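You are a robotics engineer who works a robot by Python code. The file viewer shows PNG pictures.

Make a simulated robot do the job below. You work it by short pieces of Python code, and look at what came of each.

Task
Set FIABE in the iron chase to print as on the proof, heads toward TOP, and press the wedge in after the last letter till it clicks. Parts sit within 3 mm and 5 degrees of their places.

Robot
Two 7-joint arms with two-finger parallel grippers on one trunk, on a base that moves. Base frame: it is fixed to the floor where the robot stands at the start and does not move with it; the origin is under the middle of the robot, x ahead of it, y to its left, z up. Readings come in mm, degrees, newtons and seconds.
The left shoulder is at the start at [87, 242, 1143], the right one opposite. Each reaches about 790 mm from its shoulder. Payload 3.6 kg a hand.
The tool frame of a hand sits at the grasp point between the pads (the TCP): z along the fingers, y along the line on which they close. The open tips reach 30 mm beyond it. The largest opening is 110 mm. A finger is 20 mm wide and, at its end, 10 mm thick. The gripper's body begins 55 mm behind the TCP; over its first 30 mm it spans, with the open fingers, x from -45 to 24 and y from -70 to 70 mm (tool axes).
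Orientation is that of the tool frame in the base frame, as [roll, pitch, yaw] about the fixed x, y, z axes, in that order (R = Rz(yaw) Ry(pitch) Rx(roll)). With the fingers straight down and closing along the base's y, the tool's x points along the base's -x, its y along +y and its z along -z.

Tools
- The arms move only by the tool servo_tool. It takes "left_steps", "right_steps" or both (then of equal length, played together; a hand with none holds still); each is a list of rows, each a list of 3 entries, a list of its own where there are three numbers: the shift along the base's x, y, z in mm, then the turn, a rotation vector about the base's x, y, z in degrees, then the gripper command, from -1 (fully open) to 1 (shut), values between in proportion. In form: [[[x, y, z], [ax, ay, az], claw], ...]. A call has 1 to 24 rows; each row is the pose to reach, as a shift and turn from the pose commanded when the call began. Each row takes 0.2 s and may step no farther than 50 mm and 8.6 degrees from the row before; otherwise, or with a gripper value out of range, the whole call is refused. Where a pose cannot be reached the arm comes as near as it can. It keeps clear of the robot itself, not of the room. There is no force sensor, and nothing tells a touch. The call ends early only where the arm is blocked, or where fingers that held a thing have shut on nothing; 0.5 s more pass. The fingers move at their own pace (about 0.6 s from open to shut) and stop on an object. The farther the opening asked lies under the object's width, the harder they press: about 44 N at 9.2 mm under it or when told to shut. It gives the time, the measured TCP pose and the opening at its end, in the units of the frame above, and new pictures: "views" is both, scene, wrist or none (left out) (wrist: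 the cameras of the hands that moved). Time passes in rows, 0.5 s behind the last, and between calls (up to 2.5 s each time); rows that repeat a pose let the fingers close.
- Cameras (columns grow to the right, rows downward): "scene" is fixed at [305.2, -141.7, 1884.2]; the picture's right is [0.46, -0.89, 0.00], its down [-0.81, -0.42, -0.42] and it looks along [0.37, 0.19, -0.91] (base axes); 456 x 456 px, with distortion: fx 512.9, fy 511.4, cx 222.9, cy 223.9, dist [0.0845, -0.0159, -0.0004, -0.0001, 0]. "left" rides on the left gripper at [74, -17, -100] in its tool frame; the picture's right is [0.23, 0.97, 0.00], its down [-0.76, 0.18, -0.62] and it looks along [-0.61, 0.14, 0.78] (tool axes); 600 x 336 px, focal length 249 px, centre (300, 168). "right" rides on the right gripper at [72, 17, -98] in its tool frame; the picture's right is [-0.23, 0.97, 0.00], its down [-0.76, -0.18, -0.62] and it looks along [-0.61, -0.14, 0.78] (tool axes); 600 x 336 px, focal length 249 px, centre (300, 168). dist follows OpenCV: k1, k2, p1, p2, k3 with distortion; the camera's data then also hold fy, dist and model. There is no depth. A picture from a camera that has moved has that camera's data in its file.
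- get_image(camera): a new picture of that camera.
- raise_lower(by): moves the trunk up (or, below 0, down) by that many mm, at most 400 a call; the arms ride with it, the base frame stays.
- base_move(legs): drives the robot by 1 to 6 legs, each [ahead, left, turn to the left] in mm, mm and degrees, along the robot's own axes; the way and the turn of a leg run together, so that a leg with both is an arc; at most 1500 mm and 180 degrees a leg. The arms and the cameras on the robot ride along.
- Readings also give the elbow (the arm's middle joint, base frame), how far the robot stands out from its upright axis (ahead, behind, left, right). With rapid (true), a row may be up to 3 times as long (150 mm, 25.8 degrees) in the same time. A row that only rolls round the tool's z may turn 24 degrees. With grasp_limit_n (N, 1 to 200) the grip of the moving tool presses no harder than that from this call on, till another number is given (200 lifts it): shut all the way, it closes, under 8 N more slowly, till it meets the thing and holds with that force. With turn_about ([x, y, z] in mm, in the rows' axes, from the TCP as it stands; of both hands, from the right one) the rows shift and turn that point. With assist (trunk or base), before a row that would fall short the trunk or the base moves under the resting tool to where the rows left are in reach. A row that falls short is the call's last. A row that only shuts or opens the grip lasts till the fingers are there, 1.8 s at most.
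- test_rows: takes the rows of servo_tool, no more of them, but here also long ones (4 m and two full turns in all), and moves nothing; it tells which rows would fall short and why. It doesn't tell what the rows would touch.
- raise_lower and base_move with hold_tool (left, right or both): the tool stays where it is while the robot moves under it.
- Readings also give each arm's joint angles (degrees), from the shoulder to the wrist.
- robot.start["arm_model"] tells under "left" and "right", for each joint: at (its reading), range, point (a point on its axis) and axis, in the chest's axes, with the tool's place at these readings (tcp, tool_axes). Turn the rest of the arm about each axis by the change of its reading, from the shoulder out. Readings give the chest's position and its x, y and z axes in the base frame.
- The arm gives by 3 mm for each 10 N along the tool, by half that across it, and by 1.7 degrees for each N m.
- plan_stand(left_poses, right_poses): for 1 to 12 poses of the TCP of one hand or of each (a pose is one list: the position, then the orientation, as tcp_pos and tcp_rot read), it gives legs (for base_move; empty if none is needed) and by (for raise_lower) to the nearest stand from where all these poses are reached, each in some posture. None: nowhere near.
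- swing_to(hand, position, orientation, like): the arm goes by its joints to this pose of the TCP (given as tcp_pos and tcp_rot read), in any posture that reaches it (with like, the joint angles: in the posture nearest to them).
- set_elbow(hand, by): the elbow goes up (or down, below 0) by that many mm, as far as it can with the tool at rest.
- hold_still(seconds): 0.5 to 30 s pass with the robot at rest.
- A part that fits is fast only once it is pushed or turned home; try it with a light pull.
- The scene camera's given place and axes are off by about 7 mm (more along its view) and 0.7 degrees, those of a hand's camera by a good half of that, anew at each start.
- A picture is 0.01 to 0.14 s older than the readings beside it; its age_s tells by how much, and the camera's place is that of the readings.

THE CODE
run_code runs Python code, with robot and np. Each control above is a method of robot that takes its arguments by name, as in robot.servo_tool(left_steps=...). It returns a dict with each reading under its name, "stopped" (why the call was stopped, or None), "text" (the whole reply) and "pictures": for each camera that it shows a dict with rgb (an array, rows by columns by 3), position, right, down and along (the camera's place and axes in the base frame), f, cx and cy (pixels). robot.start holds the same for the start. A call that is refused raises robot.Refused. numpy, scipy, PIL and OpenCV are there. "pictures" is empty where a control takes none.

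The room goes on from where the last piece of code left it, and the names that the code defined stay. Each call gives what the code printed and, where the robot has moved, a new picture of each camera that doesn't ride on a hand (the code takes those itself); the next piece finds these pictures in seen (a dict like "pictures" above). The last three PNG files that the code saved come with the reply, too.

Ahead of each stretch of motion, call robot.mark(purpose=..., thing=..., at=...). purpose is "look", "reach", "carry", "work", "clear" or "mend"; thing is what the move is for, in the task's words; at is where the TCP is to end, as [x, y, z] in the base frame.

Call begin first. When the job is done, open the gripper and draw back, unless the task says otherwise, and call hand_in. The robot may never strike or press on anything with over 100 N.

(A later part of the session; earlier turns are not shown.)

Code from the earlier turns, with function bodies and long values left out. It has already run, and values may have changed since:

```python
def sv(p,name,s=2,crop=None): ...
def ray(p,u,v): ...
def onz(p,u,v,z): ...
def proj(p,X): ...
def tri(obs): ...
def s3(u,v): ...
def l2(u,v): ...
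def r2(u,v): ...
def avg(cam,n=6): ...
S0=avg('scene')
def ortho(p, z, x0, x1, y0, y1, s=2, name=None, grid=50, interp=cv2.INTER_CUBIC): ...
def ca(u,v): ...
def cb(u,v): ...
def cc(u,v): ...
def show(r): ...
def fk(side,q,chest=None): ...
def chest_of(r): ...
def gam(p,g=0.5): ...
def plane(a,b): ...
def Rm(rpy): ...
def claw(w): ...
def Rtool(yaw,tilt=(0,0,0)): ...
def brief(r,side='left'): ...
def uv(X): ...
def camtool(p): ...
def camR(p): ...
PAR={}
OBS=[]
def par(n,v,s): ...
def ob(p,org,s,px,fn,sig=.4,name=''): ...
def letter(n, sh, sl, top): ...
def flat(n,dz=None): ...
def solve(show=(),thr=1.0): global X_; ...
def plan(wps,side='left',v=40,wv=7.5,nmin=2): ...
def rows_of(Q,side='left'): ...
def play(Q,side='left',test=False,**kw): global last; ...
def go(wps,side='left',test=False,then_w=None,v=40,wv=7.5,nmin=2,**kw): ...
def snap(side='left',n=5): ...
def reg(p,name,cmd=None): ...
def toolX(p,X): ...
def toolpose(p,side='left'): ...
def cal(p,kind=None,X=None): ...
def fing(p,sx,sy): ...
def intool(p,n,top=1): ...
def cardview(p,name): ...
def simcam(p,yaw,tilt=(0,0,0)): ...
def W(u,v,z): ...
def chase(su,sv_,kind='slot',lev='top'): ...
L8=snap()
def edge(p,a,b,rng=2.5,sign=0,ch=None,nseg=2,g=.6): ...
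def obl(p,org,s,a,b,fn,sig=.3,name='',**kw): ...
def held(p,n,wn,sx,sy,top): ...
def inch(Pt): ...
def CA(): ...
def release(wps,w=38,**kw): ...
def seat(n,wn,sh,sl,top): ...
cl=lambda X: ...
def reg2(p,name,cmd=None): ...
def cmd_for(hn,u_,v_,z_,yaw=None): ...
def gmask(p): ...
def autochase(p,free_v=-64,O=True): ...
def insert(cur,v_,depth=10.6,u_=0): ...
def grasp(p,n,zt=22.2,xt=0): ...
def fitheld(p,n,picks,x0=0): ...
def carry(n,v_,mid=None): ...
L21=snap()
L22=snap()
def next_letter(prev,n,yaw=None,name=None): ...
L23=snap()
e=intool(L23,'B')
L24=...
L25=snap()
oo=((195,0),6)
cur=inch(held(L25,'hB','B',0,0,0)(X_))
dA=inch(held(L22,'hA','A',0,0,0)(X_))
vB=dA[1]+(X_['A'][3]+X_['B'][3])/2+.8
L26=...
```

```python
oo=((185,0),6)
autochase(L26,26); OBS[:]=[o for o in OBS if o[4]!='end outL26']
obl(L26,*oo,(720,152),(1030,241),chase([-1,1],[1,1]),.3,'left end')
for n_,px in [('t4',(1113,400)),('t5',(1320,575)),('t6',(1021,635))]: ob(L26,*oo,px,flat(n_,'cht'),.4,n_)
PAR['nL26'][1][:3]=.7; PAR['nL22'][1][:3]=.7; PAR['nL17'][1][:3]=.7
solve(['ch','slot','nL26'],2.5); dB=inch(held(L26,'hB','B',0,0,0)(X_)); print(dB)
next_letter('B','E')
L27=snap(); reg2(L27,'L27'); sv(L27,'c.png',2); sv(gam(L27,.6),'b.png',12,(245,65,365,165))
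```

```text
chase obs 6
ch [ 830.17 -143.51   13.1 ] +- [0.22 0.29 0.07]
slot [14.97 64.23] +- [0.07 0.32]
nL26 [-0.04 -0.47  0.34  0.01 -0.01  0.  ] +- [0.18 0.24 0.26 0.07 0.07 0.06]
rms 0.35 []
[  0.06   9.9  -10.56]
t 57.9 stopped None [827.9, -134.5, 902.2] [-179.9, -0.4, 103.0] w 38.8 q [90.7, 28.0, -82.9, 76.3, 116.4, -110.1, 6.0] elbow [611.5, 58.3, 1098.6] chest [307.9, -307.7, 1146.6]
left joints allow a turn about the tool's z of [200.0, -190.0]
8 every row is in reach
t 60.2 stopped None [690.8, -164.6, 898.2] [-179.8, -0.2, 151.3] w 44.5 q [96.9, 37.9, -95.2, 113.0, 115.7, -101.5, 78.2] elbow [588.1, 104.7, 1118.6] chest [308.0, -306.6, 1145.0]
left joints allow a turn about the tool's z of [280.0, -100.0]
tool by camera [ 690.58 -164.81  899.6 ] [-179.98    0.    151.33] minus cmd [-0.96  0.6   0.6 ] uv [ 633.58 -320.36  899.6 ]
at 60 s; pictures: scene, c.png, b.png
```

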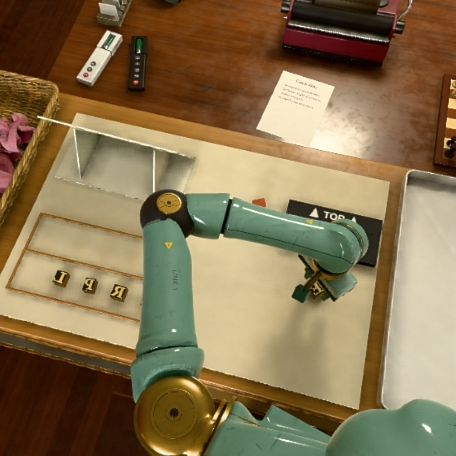

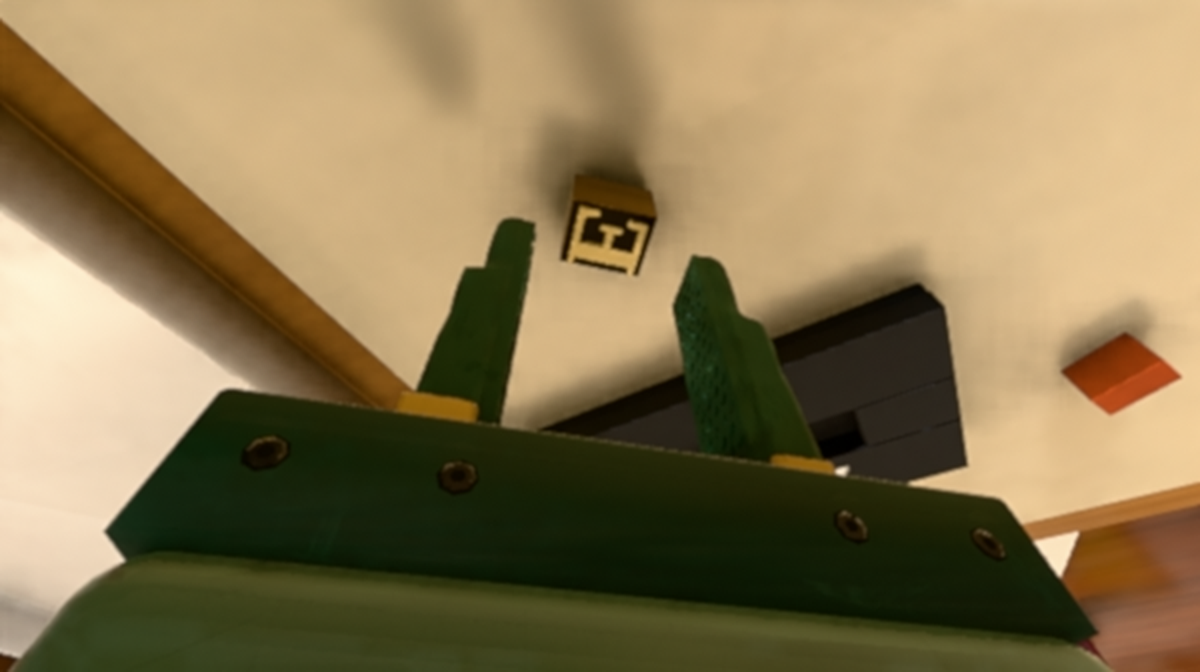

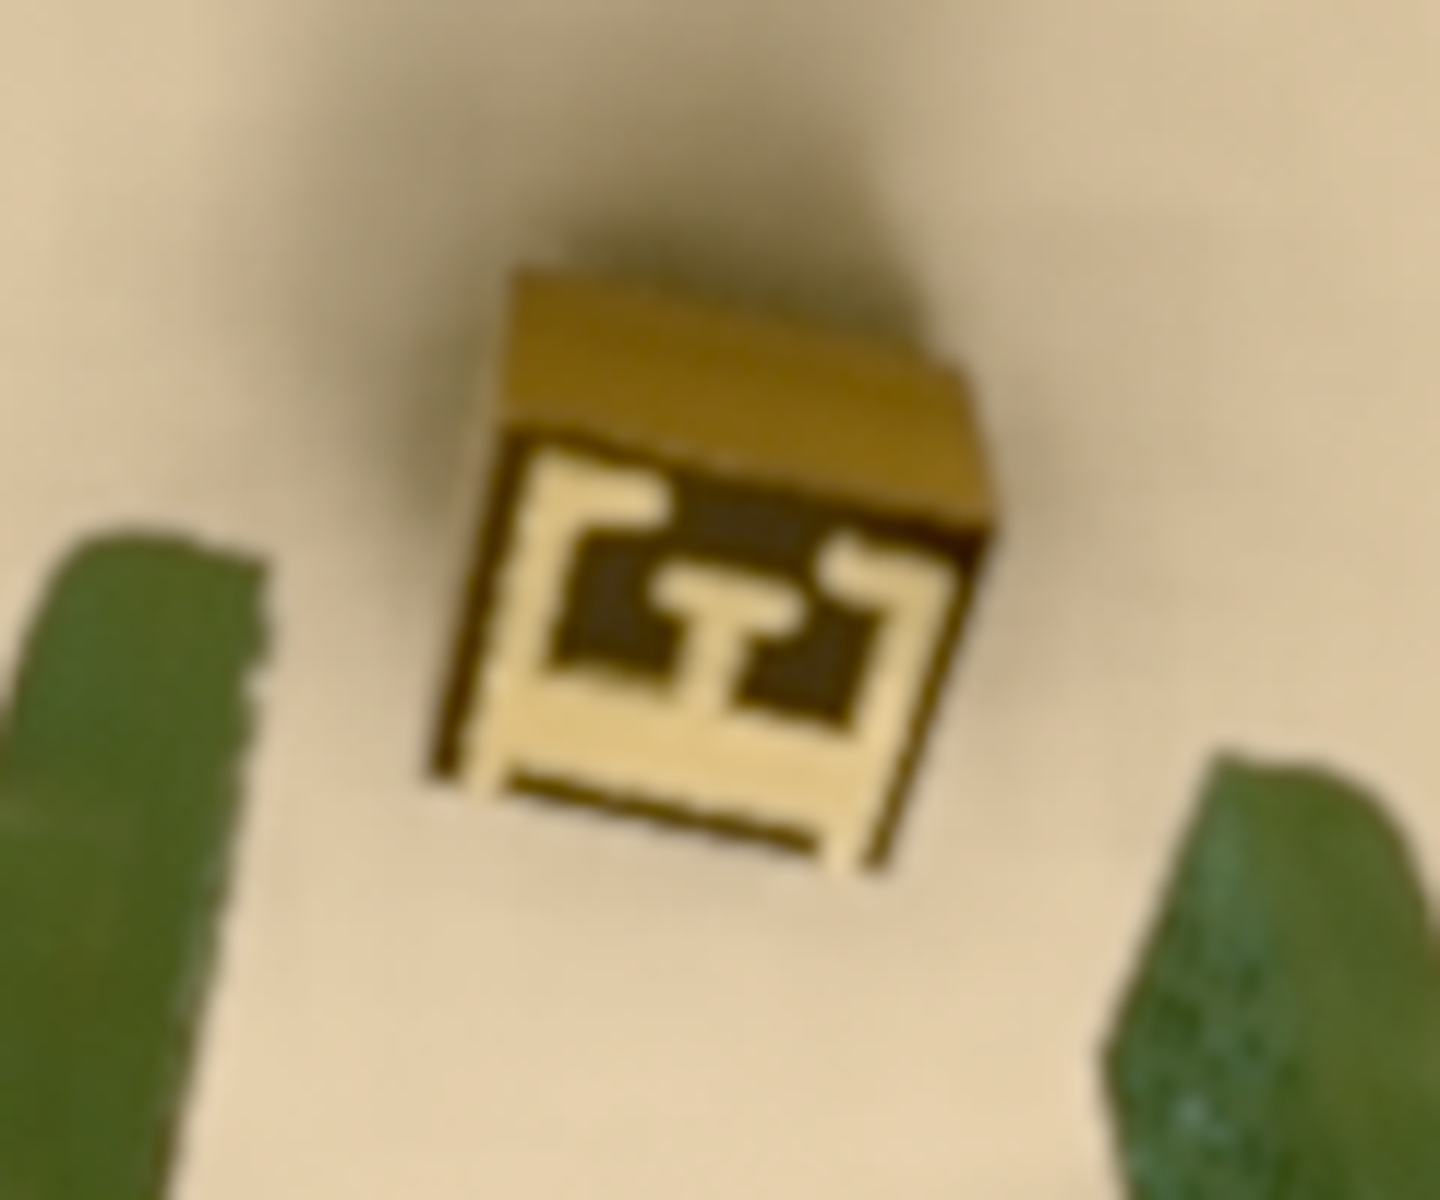

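```python
oo=((245,65),12)
for px,a_ in [((497,410),(-1,1,1)),((1008,526),(1,1,1)),((887,878),(1,-1,1)),((418,780),(-1,-1,1)),((513,262),(-1,1,0)),((963,366),(1,1,0))]: ob(L27,*oo,px,letter('E',*a_),.4,'E27')
solve(['zm','E','nL27'],2.5); e=intool(L27,'E'); print(e)
if np.abs(e[:2]).max()<3:
    grasp(L27,'E')
    L28=snap(); reg2(L28,'L28'); sv(gam(L28,.6),'b.png',12,(250,85,370,175))
sv(L27,'a.png',16,(520,155,600,220)); sv(L8,'c.png',24,(265,10,310,50))
```

```text
zm [829.57] +- [0.48]
E [ 691.75 -165.75   60.79   22.42] +- [0.35 0.27 0.36 0.25]
nL27 [ 0.85 -0.88 -0.73 -0.    0.    0.01] +- [0.29 0.26 0.33 0.07 0.07 0.07]
rms 0.35 []
[-0.31  0.12 48.38]
d [  0.33  -0.06 -26.18]
t 61.8 stopped None [690.7, -165.2, 873.4] [180.0, -0.1, 150.8] w 27.3 q [93.4, 37.3, -95.9, 111.6, 111.2, -99.5, 76.5] elbow [589.7, 102.2, 1104.2] chest [307.9, -306.6, 1145.0]
left joints allow a turn about the tool's z of [260.0, -100.0]
tool by camera [ 691.31 -166.55  873.36] [179.85  -0.07 151.06] minus cmd [-0.56 -1.07  0.54] uv [ 633.89 -322.22  873.36]
at 62 s; pictures: scene, b.png, a.png, c.png
```

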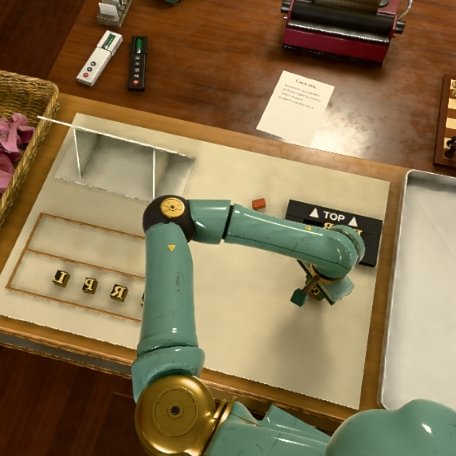

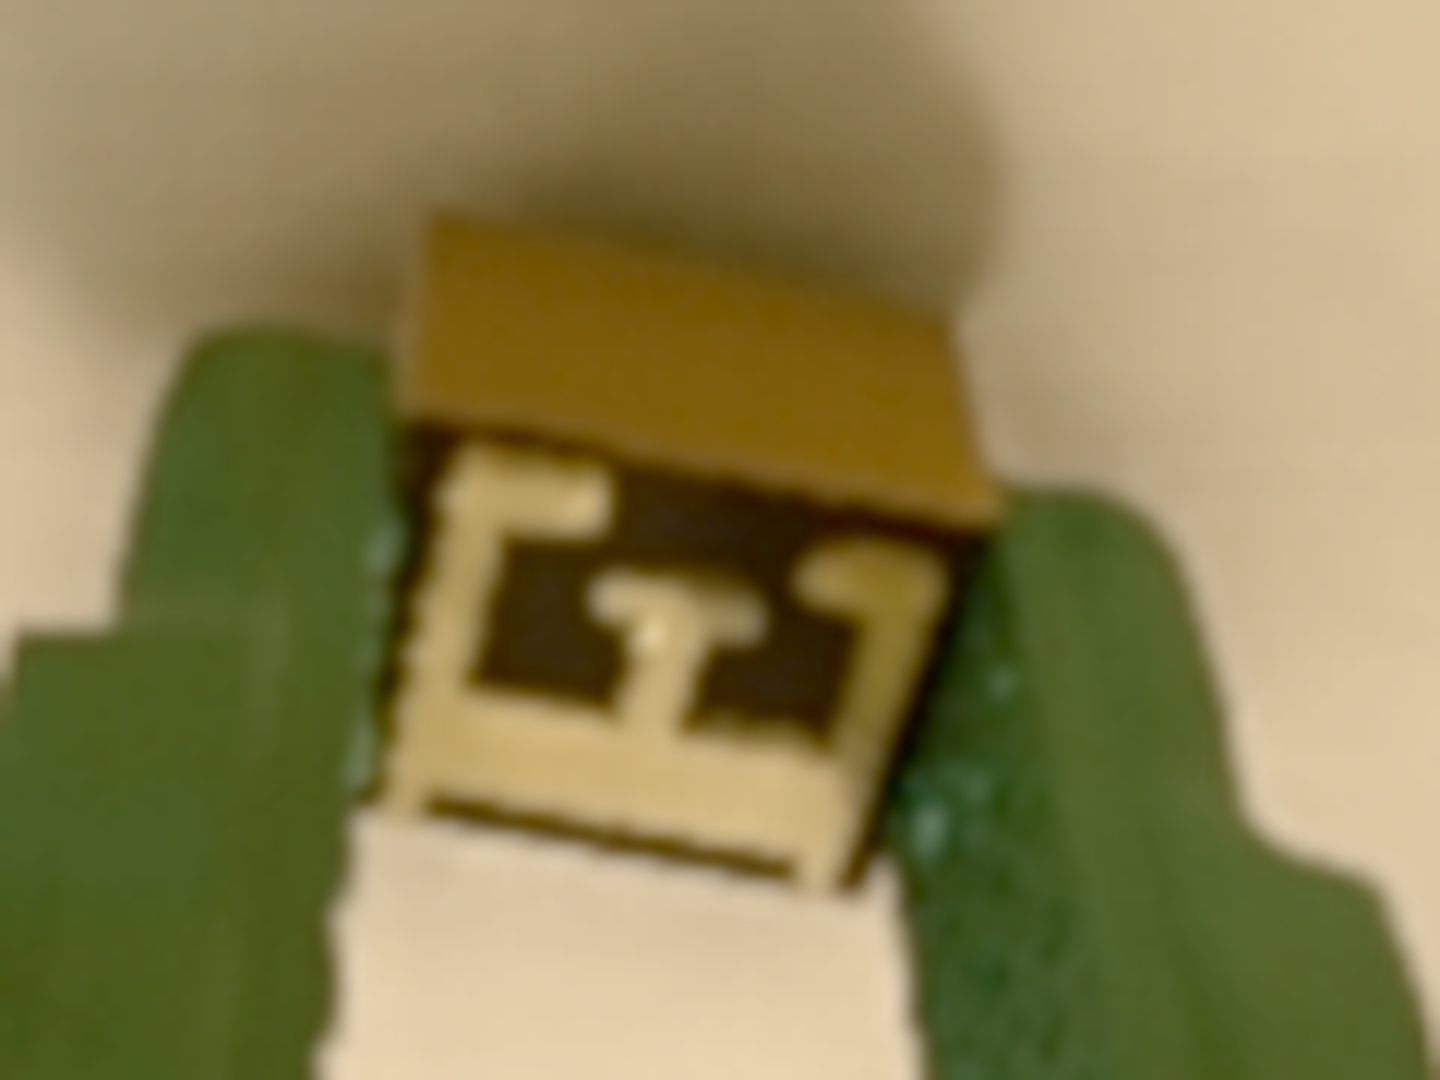

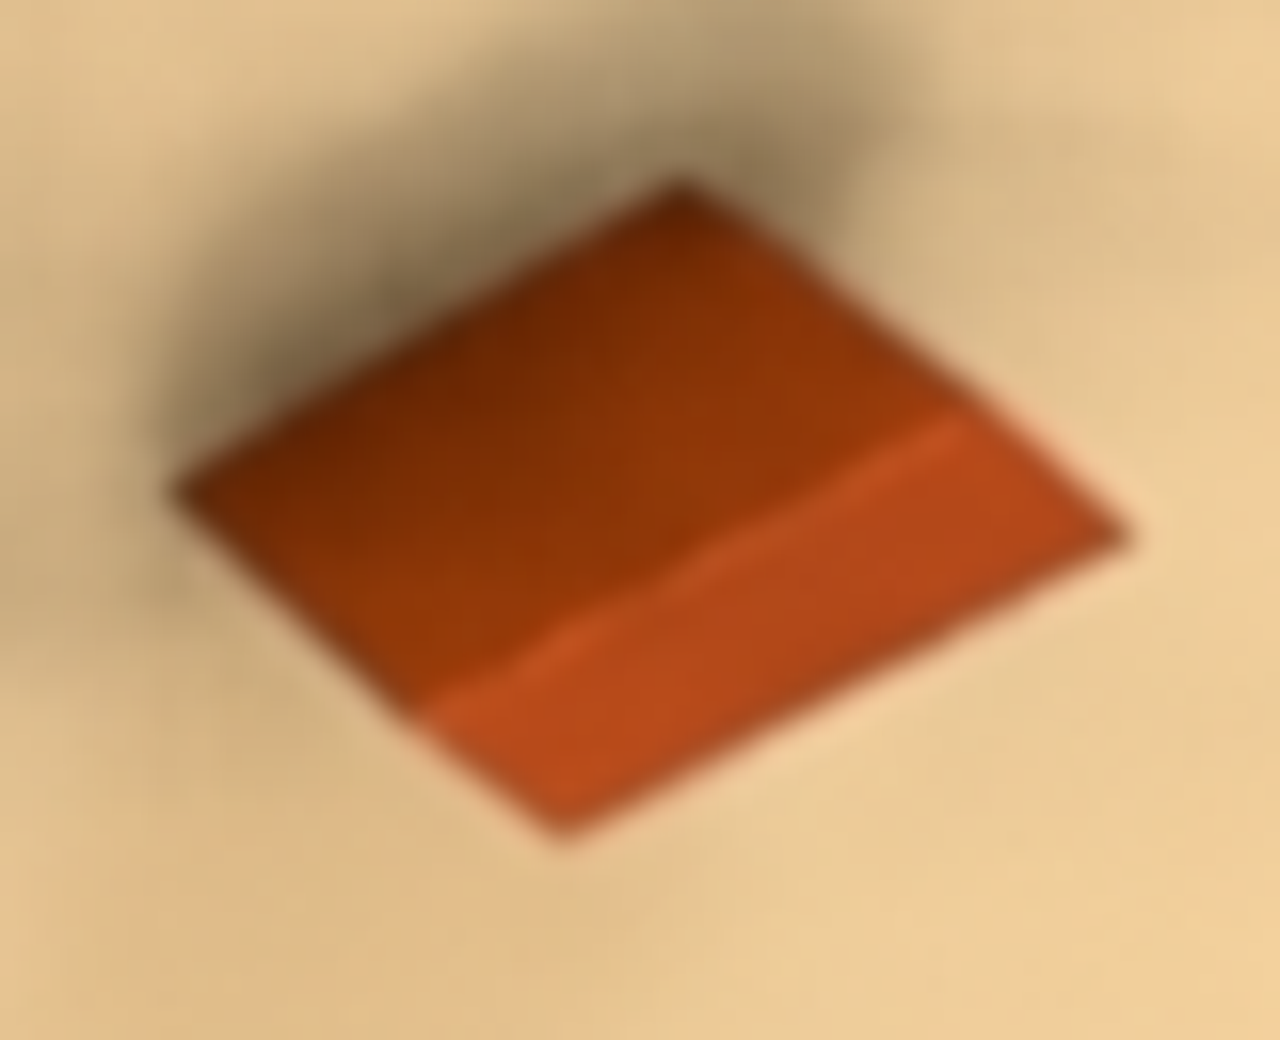

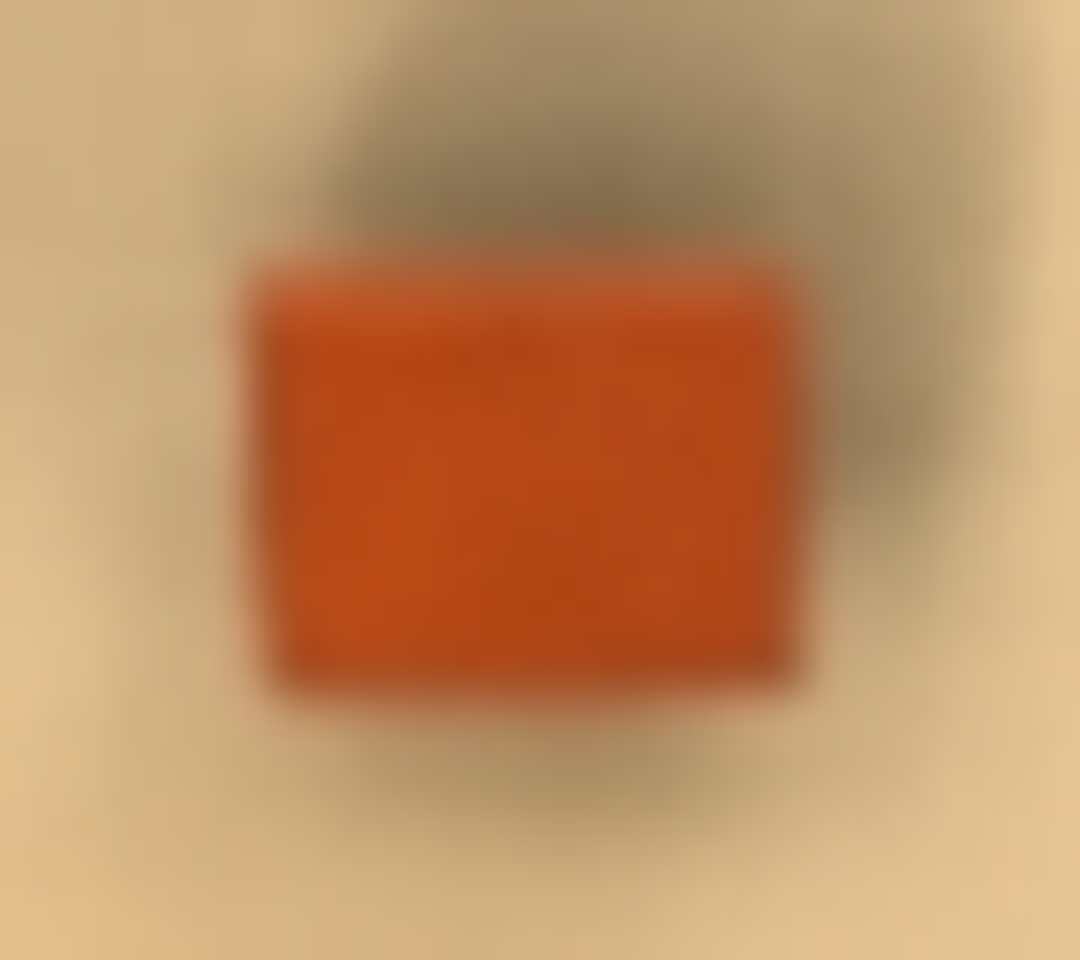

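```python
fitheld(L28,'E',[((412,408),(1,-1,1)),((1001,524),(1,1,1)),((430,206),(1,-1,0)),((948,320),(1,1,0)),((860,897),(-1,1,1))])
solve(['hE','E'],2.5); dB=inch(held(L26,'hB','B',0,0,0)(X_))
vE=dB[1]+(X_['E'][3]+X_['B'][3])/2+.8; print(vE)
carry('E',vE)
L29=snap(); reg2(L29,'L29'); sv(gam(L29,.5),'a.png',6,(195,0,445,225))
autochase(L29,50); OBS[:]=[o for o in OBS if o[4]!='end outL29']; solve(['ch','nL29'],2.5); cur=inch(held(L29,'hE','E',0,0,0)(X_)); print(cur)
```

```text
hE [ 0.13 -0.   22.25  0.24  0.17  0.17] +- [0.28 0.1  0.49 0.36 0.46 0.32]
E [ 691.73 -165.73   60.79   22.27] +- [0.35 0.27 0.36 0.21]
rms 0.35 []
33.371739264296906
10 every row is in reach
t 64.2 stopped None [820.6, -106.2, 895.8] [180.0, 0.0, 103.1] w 27.2 q [89.7, 32.7, -82.5, 79.6, 115.7, -109.3, 4.3] elbow [596.6, 80.8, 1091.5] chest [308.2, -306.6, 1145.0]
left joints allow a turn about the tool's z of [190.0, -190.0]
tool by camera [ 820.82 -108.3   896.61] [179.99  -0.07 103.1 ] minus cmd [-0.77 -0.91 -0.14] uv [ 773.38 -295.57  896.61]
chase obs 5
ch [ 830.14 -143.49   13.11] +- [0.2  0.28 0.07]
nL29 [ 0.82  0.43 -0.45 -0.01 -0.   -0.  ] +- [0.19 0.34 0.25 0.07 0.07 0.07]
rms 0.35 []
[-0.28 36.86  4.64]
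at 64 s; pictures: scene, a.png
```

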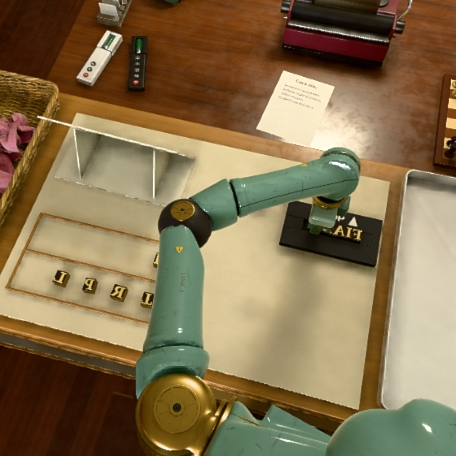

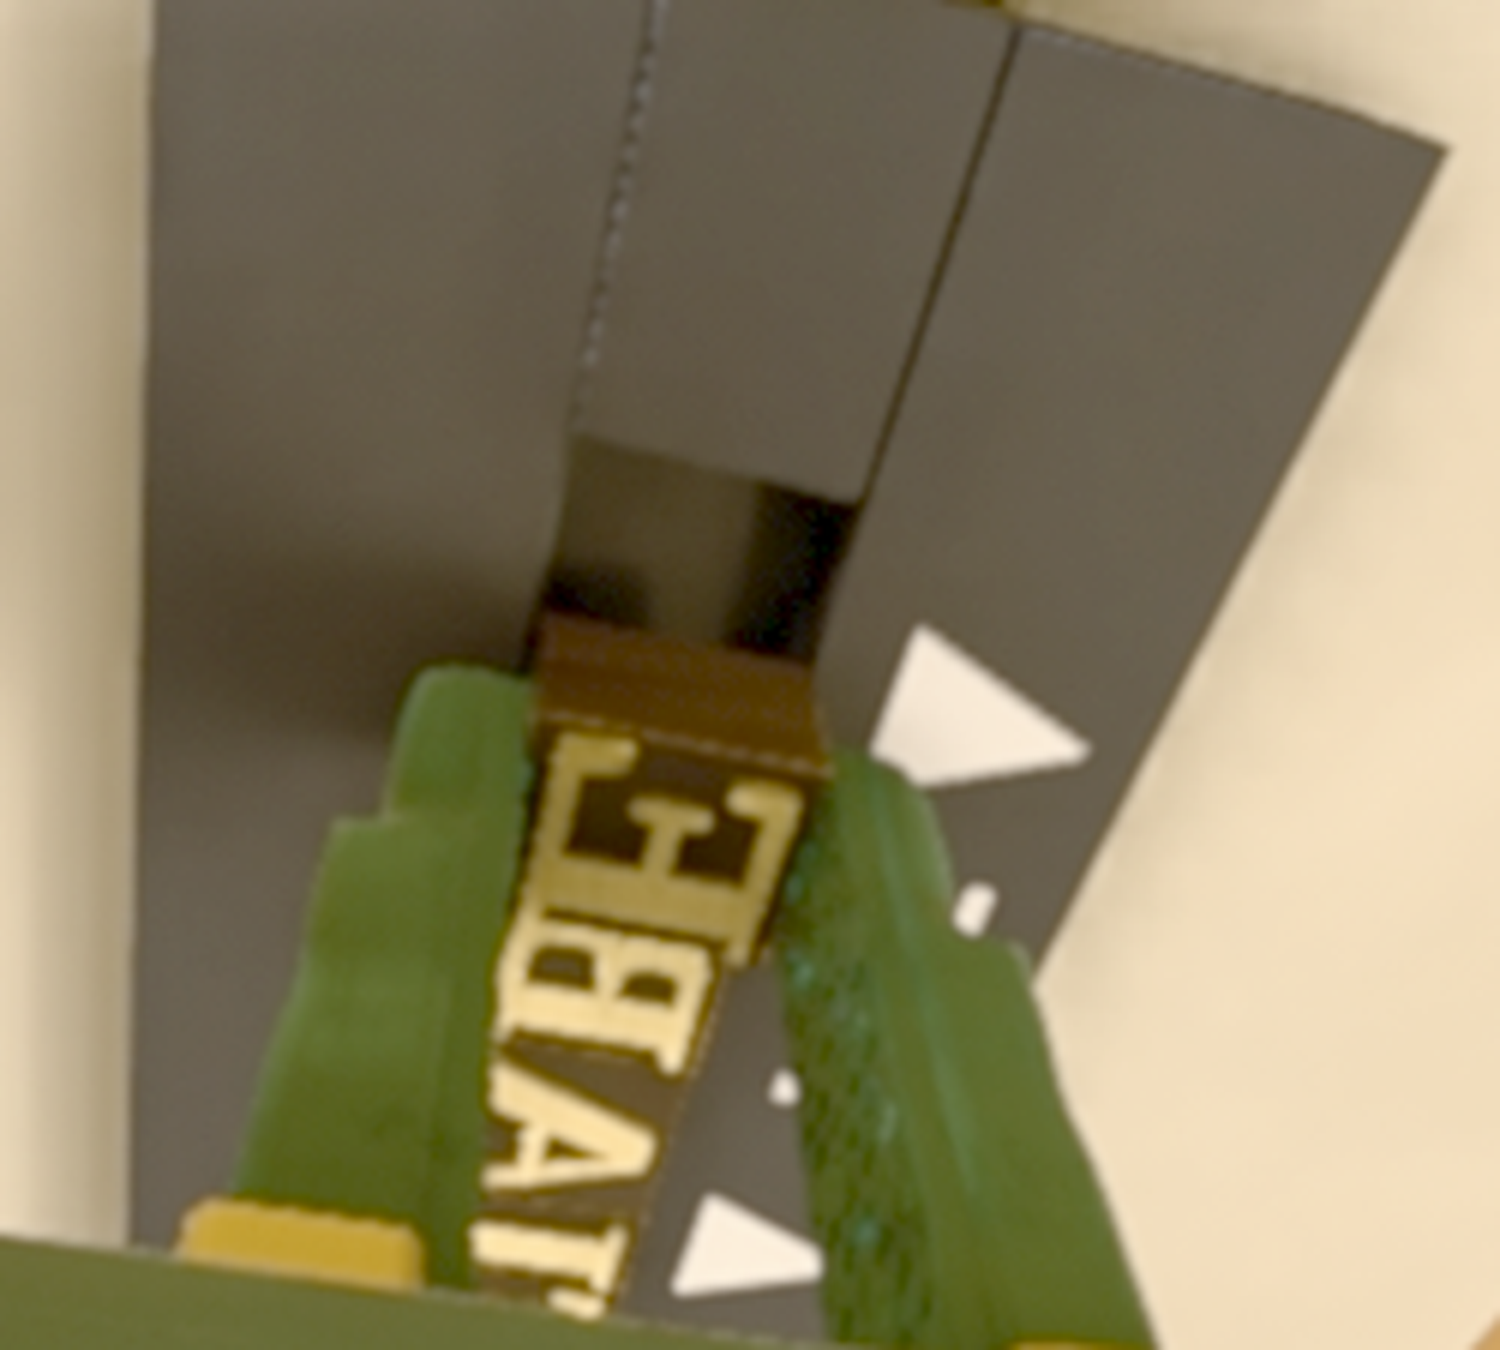

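```python
oo=((195,0),6)
obl(L29,*oo,(590,436),(845,502),chase([-1,1],[1,1]),.3,'left end'); obl(L29,*oo,(1060,30),(1420,138),chase([-1,1],[1,1],'cho'),.4,'left out')
for n_,px in [('t4',(920,616)),('t5',(1099,752))]: ob(L29,*oo,px,flat(n_,'cht'),.4,n_)
solve(['ch','slot','cho','nL29'],2.5); cur=inch(held(L29,'hE','E',0,0,0)(X_)); dB=inch(held(L26,'hB','B',0,0,0)(X_)); vE=dB[1]+(X_['E'][3]+X_['B'][3])/2+.8; print(cur,dB,vE)
if abs(cur[0])<1.2 and 2<cur[1]-vE<5:
    insert(cur,vE-1,depth=-dB[2]+.2,u_=-.2)
    L30=snap(); reg2(L30,'L30'); PAR['nL30'][1][:3]=.7; sv(gam(L30,.5),'b.png',6,(185,0,455,225))
```

```text
ch [ 830.06 -143.15   13.12] +- [0.2  0.24 0.07]
slot [14.94 63.73] +- [0.07 0.21]
cho [ 54.35 104.67] +- [0.15 0.26]
nL29 [ 0.87  0.25 -0.51 -0.01  0.    0.  ] +- [0.18 0.21 0.25 0.07 0.07 0.06]
rms 0.35 []
[-0.26 36.28  4.44] [  0.08   9.4  -10.72] 32.881316608247886
t 65.6 stopped None [821.7, -111.0, 881.0] [180.0, -0.1, 103.2] w 27.2 q [88.1, 31.7, -82.5, 78.5, 113.5, -107.6, 3.5] elbow [599.0, 74.9, 1081.3] chest [308.1, -306.4, 1145.0]
left joints allow a turn about the tool's z of [180.0, -190.0]
tool by camera [ 823.22 -110.03  881.03] [179.97  -0.14 103.18] minus cmd [ 0.58  1.63 -0.36] uv [ 775.31 -297.82  881.03]
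at 66 s; pictures: scene, b.png
```

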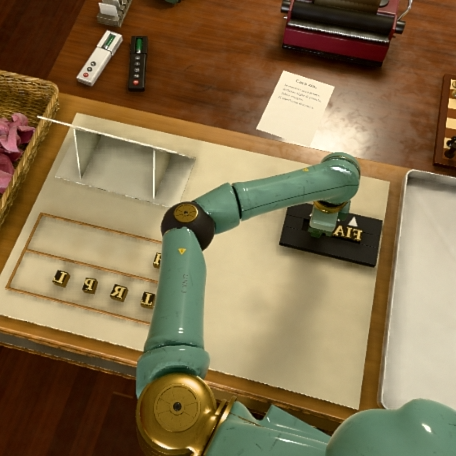

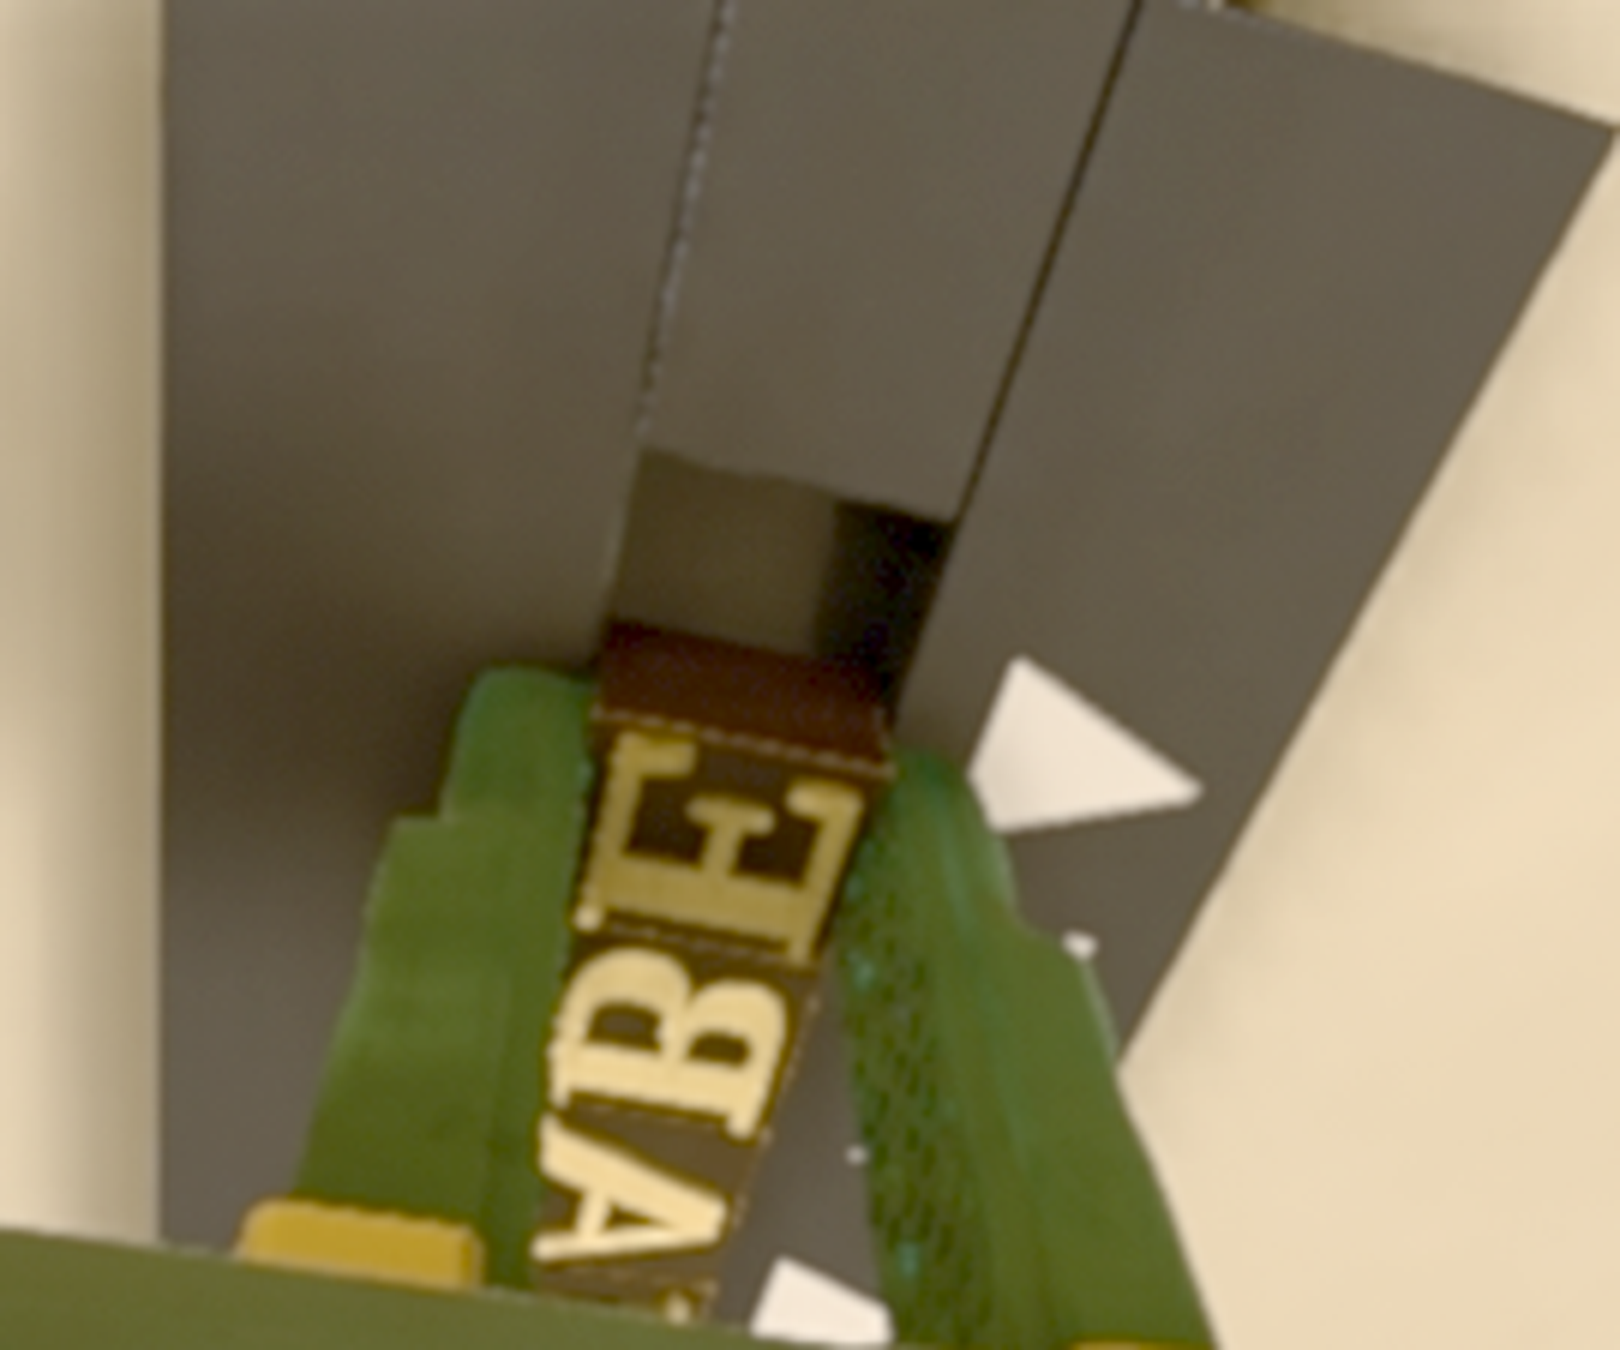

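```python
oo=((185,0),6)
autochase(L30,48); OBS[:]=[o for o in OBS if o[4]!='end outL30']
obl(L30,*oo,(660,450),(940,521),chase([-1,1],[1,1]),.3,'left end'); obl(L30,*oo,(1290,28),(1595,121),chase([-1,1],[1,1],'cho'),.4,'left out')
for n_,px in [('t4',(1019,647)),('t5',(1211,792))]: ob(L30,*oo,px,flat(n_,'cht'),.4,n_)
par('W',[817,30,129,20],[20,20,10,5]); par('Ws',[27,21,16],[2,6,6])  # length, height, bottom width
def wedge(sh,sl,top):
    def f(X):
        x,y,h,w=X['W']; L,Hh,wb=X['Ws']; h=np.radians(h); a=np.array([np.cos(h),np.sin(h),0]); b=np.array([-a[1],a[0],0])
        return np.array([x,y,X['zm'][0]+top*Hh])+a*sh*L/2+b*sl*(w if top else wb)/2
    return f
for px,a_ in [((160,490),(-1,1,0)),((683,168),(1,1,0)),((985,408),(1,1,1)),((1143,540),(1,-1,1)),((563,852),(-1,-1,1)),((405,720),(-1,1,1))]: ob(L27,(520,155),16,px,wedge(*a_),.5,'W27')
for px,a_ in [((238,265),(-1,1,1)),((815,260),(1,1,1)),((808,695),(1,-1,1)),((262,712),(-1,-1,1))]: ob(L8,(265,10),24,px,wedge(*a_),.4,'W8')
for px,a_ in [((94,161),(1,-1,1)),((194,143),(-1,-1,1)),((104,240),(1,1,0)),((207,219),(-1,1,0))]: ob(S0,(240,180),8,px,wedge(*a_),.5,'Ws')
solve(['ch','slot','W','Ws'],1.3); dE=inch(held(L30,'hE','E',0,0,0)(X_)); print(dE,'gap',X_['slot'][1]-dE[1]-X_['E'][3]/2-.4)
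next_letter('E','W',name='wedge')
L31=snap(); reg2(L31,'L31'); sv(L31,'c.png',2); sv(gam(L31,.8),'b.png',12,(245,65,365,165))
```

```text
chase obs 5
ch [ 830.1  -143.22   13.14] +- [0.19 0.24 0.07]
slot [14.96 63.86] +- [0.06 0.19]
W [818.45  27.33 131.09  19.08] +- [0.38 0.32 0.55 0.39]
Ws [27.54 20.95  9.13] +- [0.27 0.57 1.7 ]
rms 0.35 [(20, '', [-0.3, 2.2]), (152, 'near in', [-1.4, 0.0]), (166, 'near in', [-1.4, 0.0]), (167, 'near in', [-1.3, 0.0]), (183, 'seam', [-1.6, 0.0]), (188, 'slot corner', [-0.2, -2.3]), (190, 'sF', [-1.1, 1.9]), (191, 'sF', [0.0, -2.1]), (192, 'sF', [1.4, -1.7]), (206, 'ct', [-0.2, -1.4])]
[ -0.24  32.69 -10.46] gap 19.64725689590835
t 67.0 stopped None [821.9, -111.4, 902.5] [180.0, -0.1, 103.2] w 38.4 q [90.6, 32.1, -82.5, 79.4, 116.7, -110.2, 5.2] elbow [597.2, 78.6, 1095.8] chest [308.1, -306.6, 1145.0]
left joints allow a turn about the tool's z of [200.0, -190.0]
17 every row is in reach
t 70.8 stopped None [818.1, 28.1, 897.4] [179.7, 0.1, -138.8] w 44.3 q [98.8, 47.7, -96.7, 78.5, 120.2, -98.4, 102.1] elbow [557.5, 147.7, 1128.8] chest [308.0, -306.4, 1145.0]
left joints allow a turn about the tool's z of [300.0, -90.0]
tool by camera [818.87  26.71 898.06] [ 179.8     0.07 -138.64] minus cmd [ 0.57 -1.02 -0.94] uv [ 802.77 -163.79  898.06]
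at 71 s; pictures: scene, c.png, b.png
```

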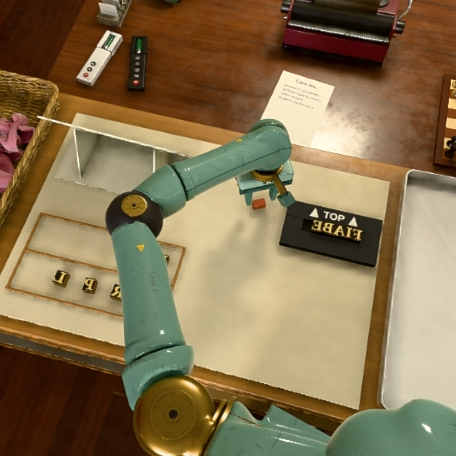

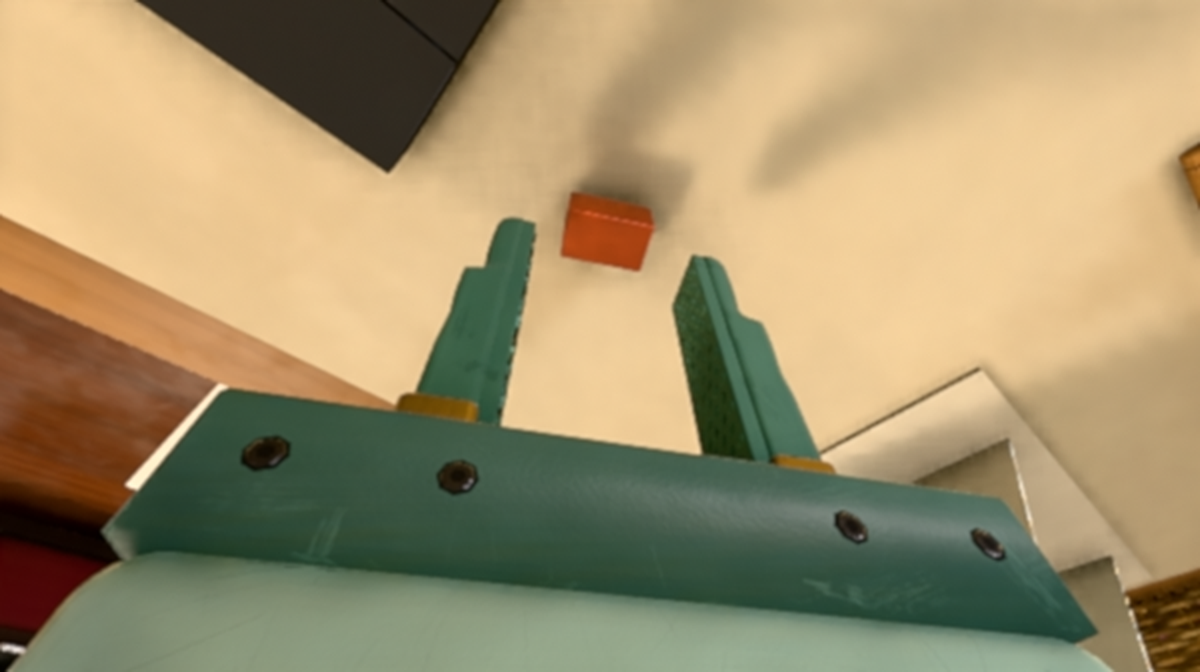

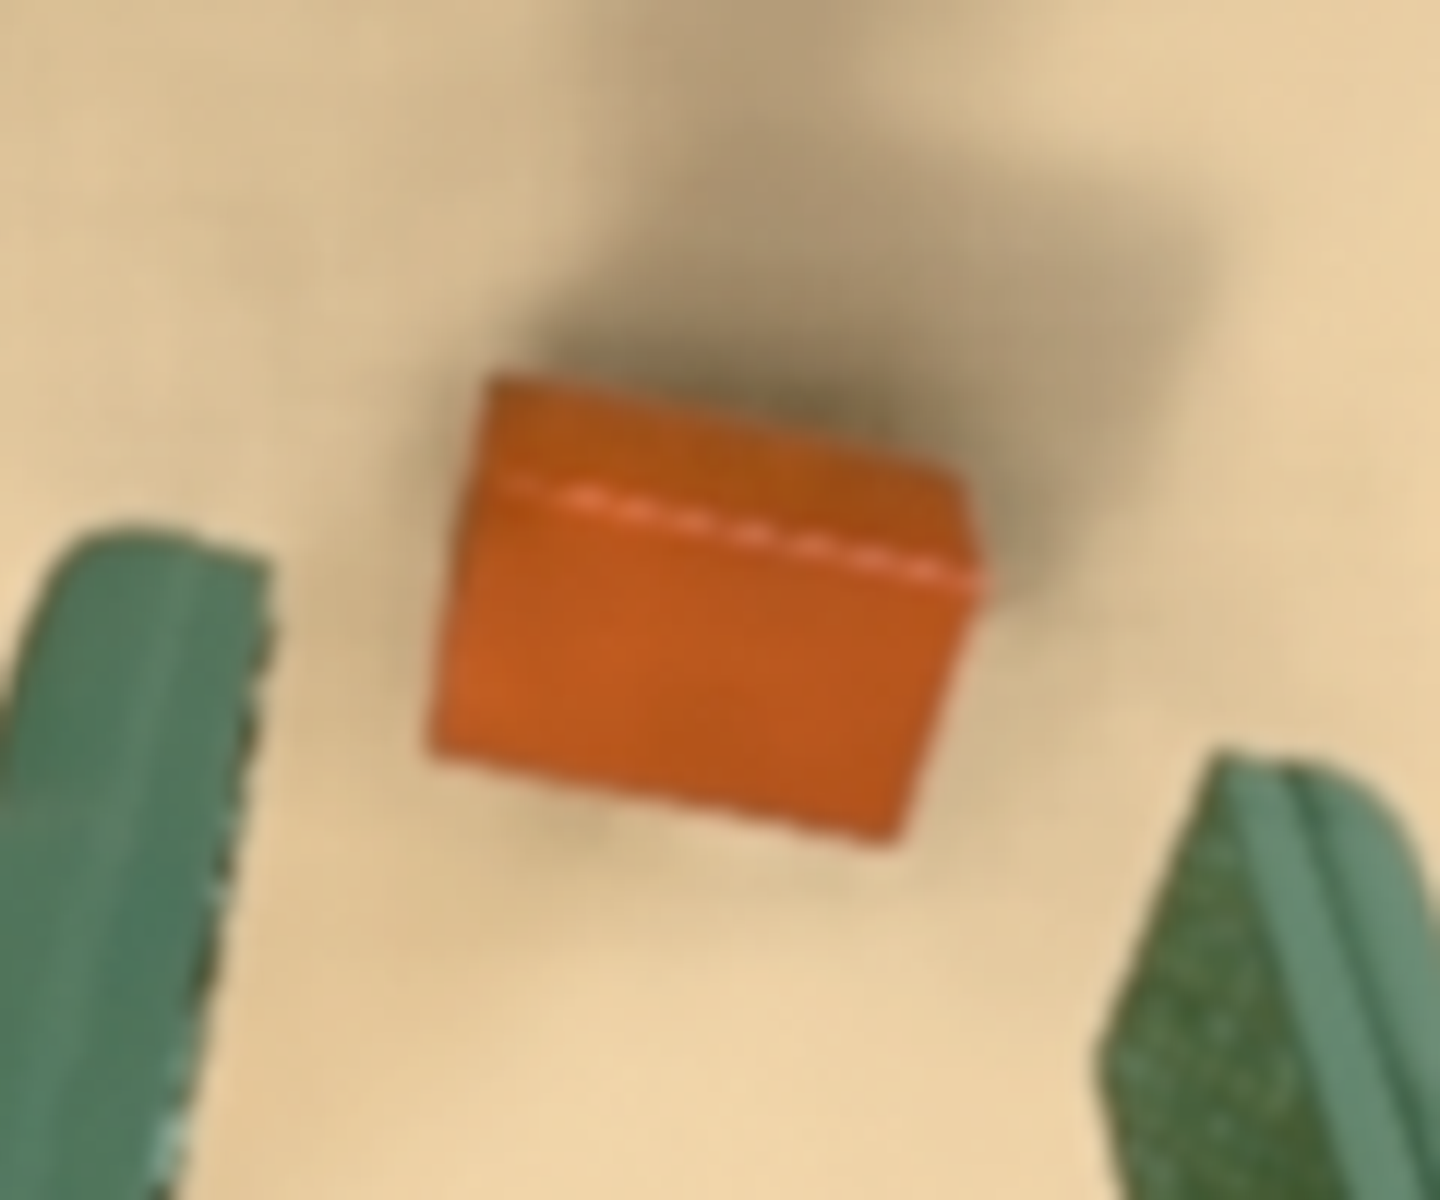

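```python
oo=((245,65),12)
for px,a_ in [((478,474),(-1,1,1)),((996,584),(1,1,1)),((900,855),(1,-1,1)),((420,758),(-1,-1,1)),((488,364),(-1,1,0)),((958,466),(1,1,0))]: ob(L31,*oo,px,wedge(*a_),.4,'W31')
ob(L31,(0,0),2,(389,174),chase(1,1,'cho'),.6,'ch31')
solve(['W','Ws','H','nL31'],2.5); e=intool(L31,'W'); print(e)
S4=avg('scene'); S4['kind']='scene'; sv(gam(S4),'a.png',12,(272,192,390,272))
if np.abs(e[:2]).max()<3:
    t,R=toolX(L31,X_); yaw=X_['W'][2]+90
    d=wedge(0,0,1)(X_)-Rtool(yaw).apply([-1.6,0,23.2])-t; print(d)
    go([dict(d=[d[0],d[1],d[2]/2],yaw=yaw,v=14),dict(d=[0,0,d[2]/2],w=38,v=12)],then_w=0,grasp_limit_n=44)
    L32=snap(); reg2(L32,'L32'); sv(gam(L32,.8),'b.png',12,(250,85,370,175))
```

```text
W [818.96  27.87 131.01  17.9 ] +- [0.3  0.29 0.38 0.29]
Ws [27.84 20.28 12.11] +- [0.19 0.46 0.76]
H [20.85] +- [0.15]
nL31 [-0.51 -0.02  0.3  -0.02 -0.01 -0.  ] +- [0.25 0.29 0.33 0.07 0.07 0.07]
rms 0.36 []
[-1.18  0.33 47.79]
[ -0.6    0.13 -25.15]
t 72.1 stopped None [817.1, 28.9, 873.5] [-180.0, -0.1, -139.2] w 27.0 q [95.6, 47.4, -96.3, 77.5, 117.4, -94.9, 99.6] elbow [556.1, 146.0, 1116.3] chest [308.1, -306.5, 1145.0]
left joints allow a turn about the tool's z of [280.0, -80.0]
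tool by camera [817.62  27.79 873.87] [-179.9    -0.08 -139.21] minus cmd [-0.08 -0.07  0.02] uv [ 801.8  -162.44  873.87]
at 72 s; pictures: scene, a.png, b.png
```

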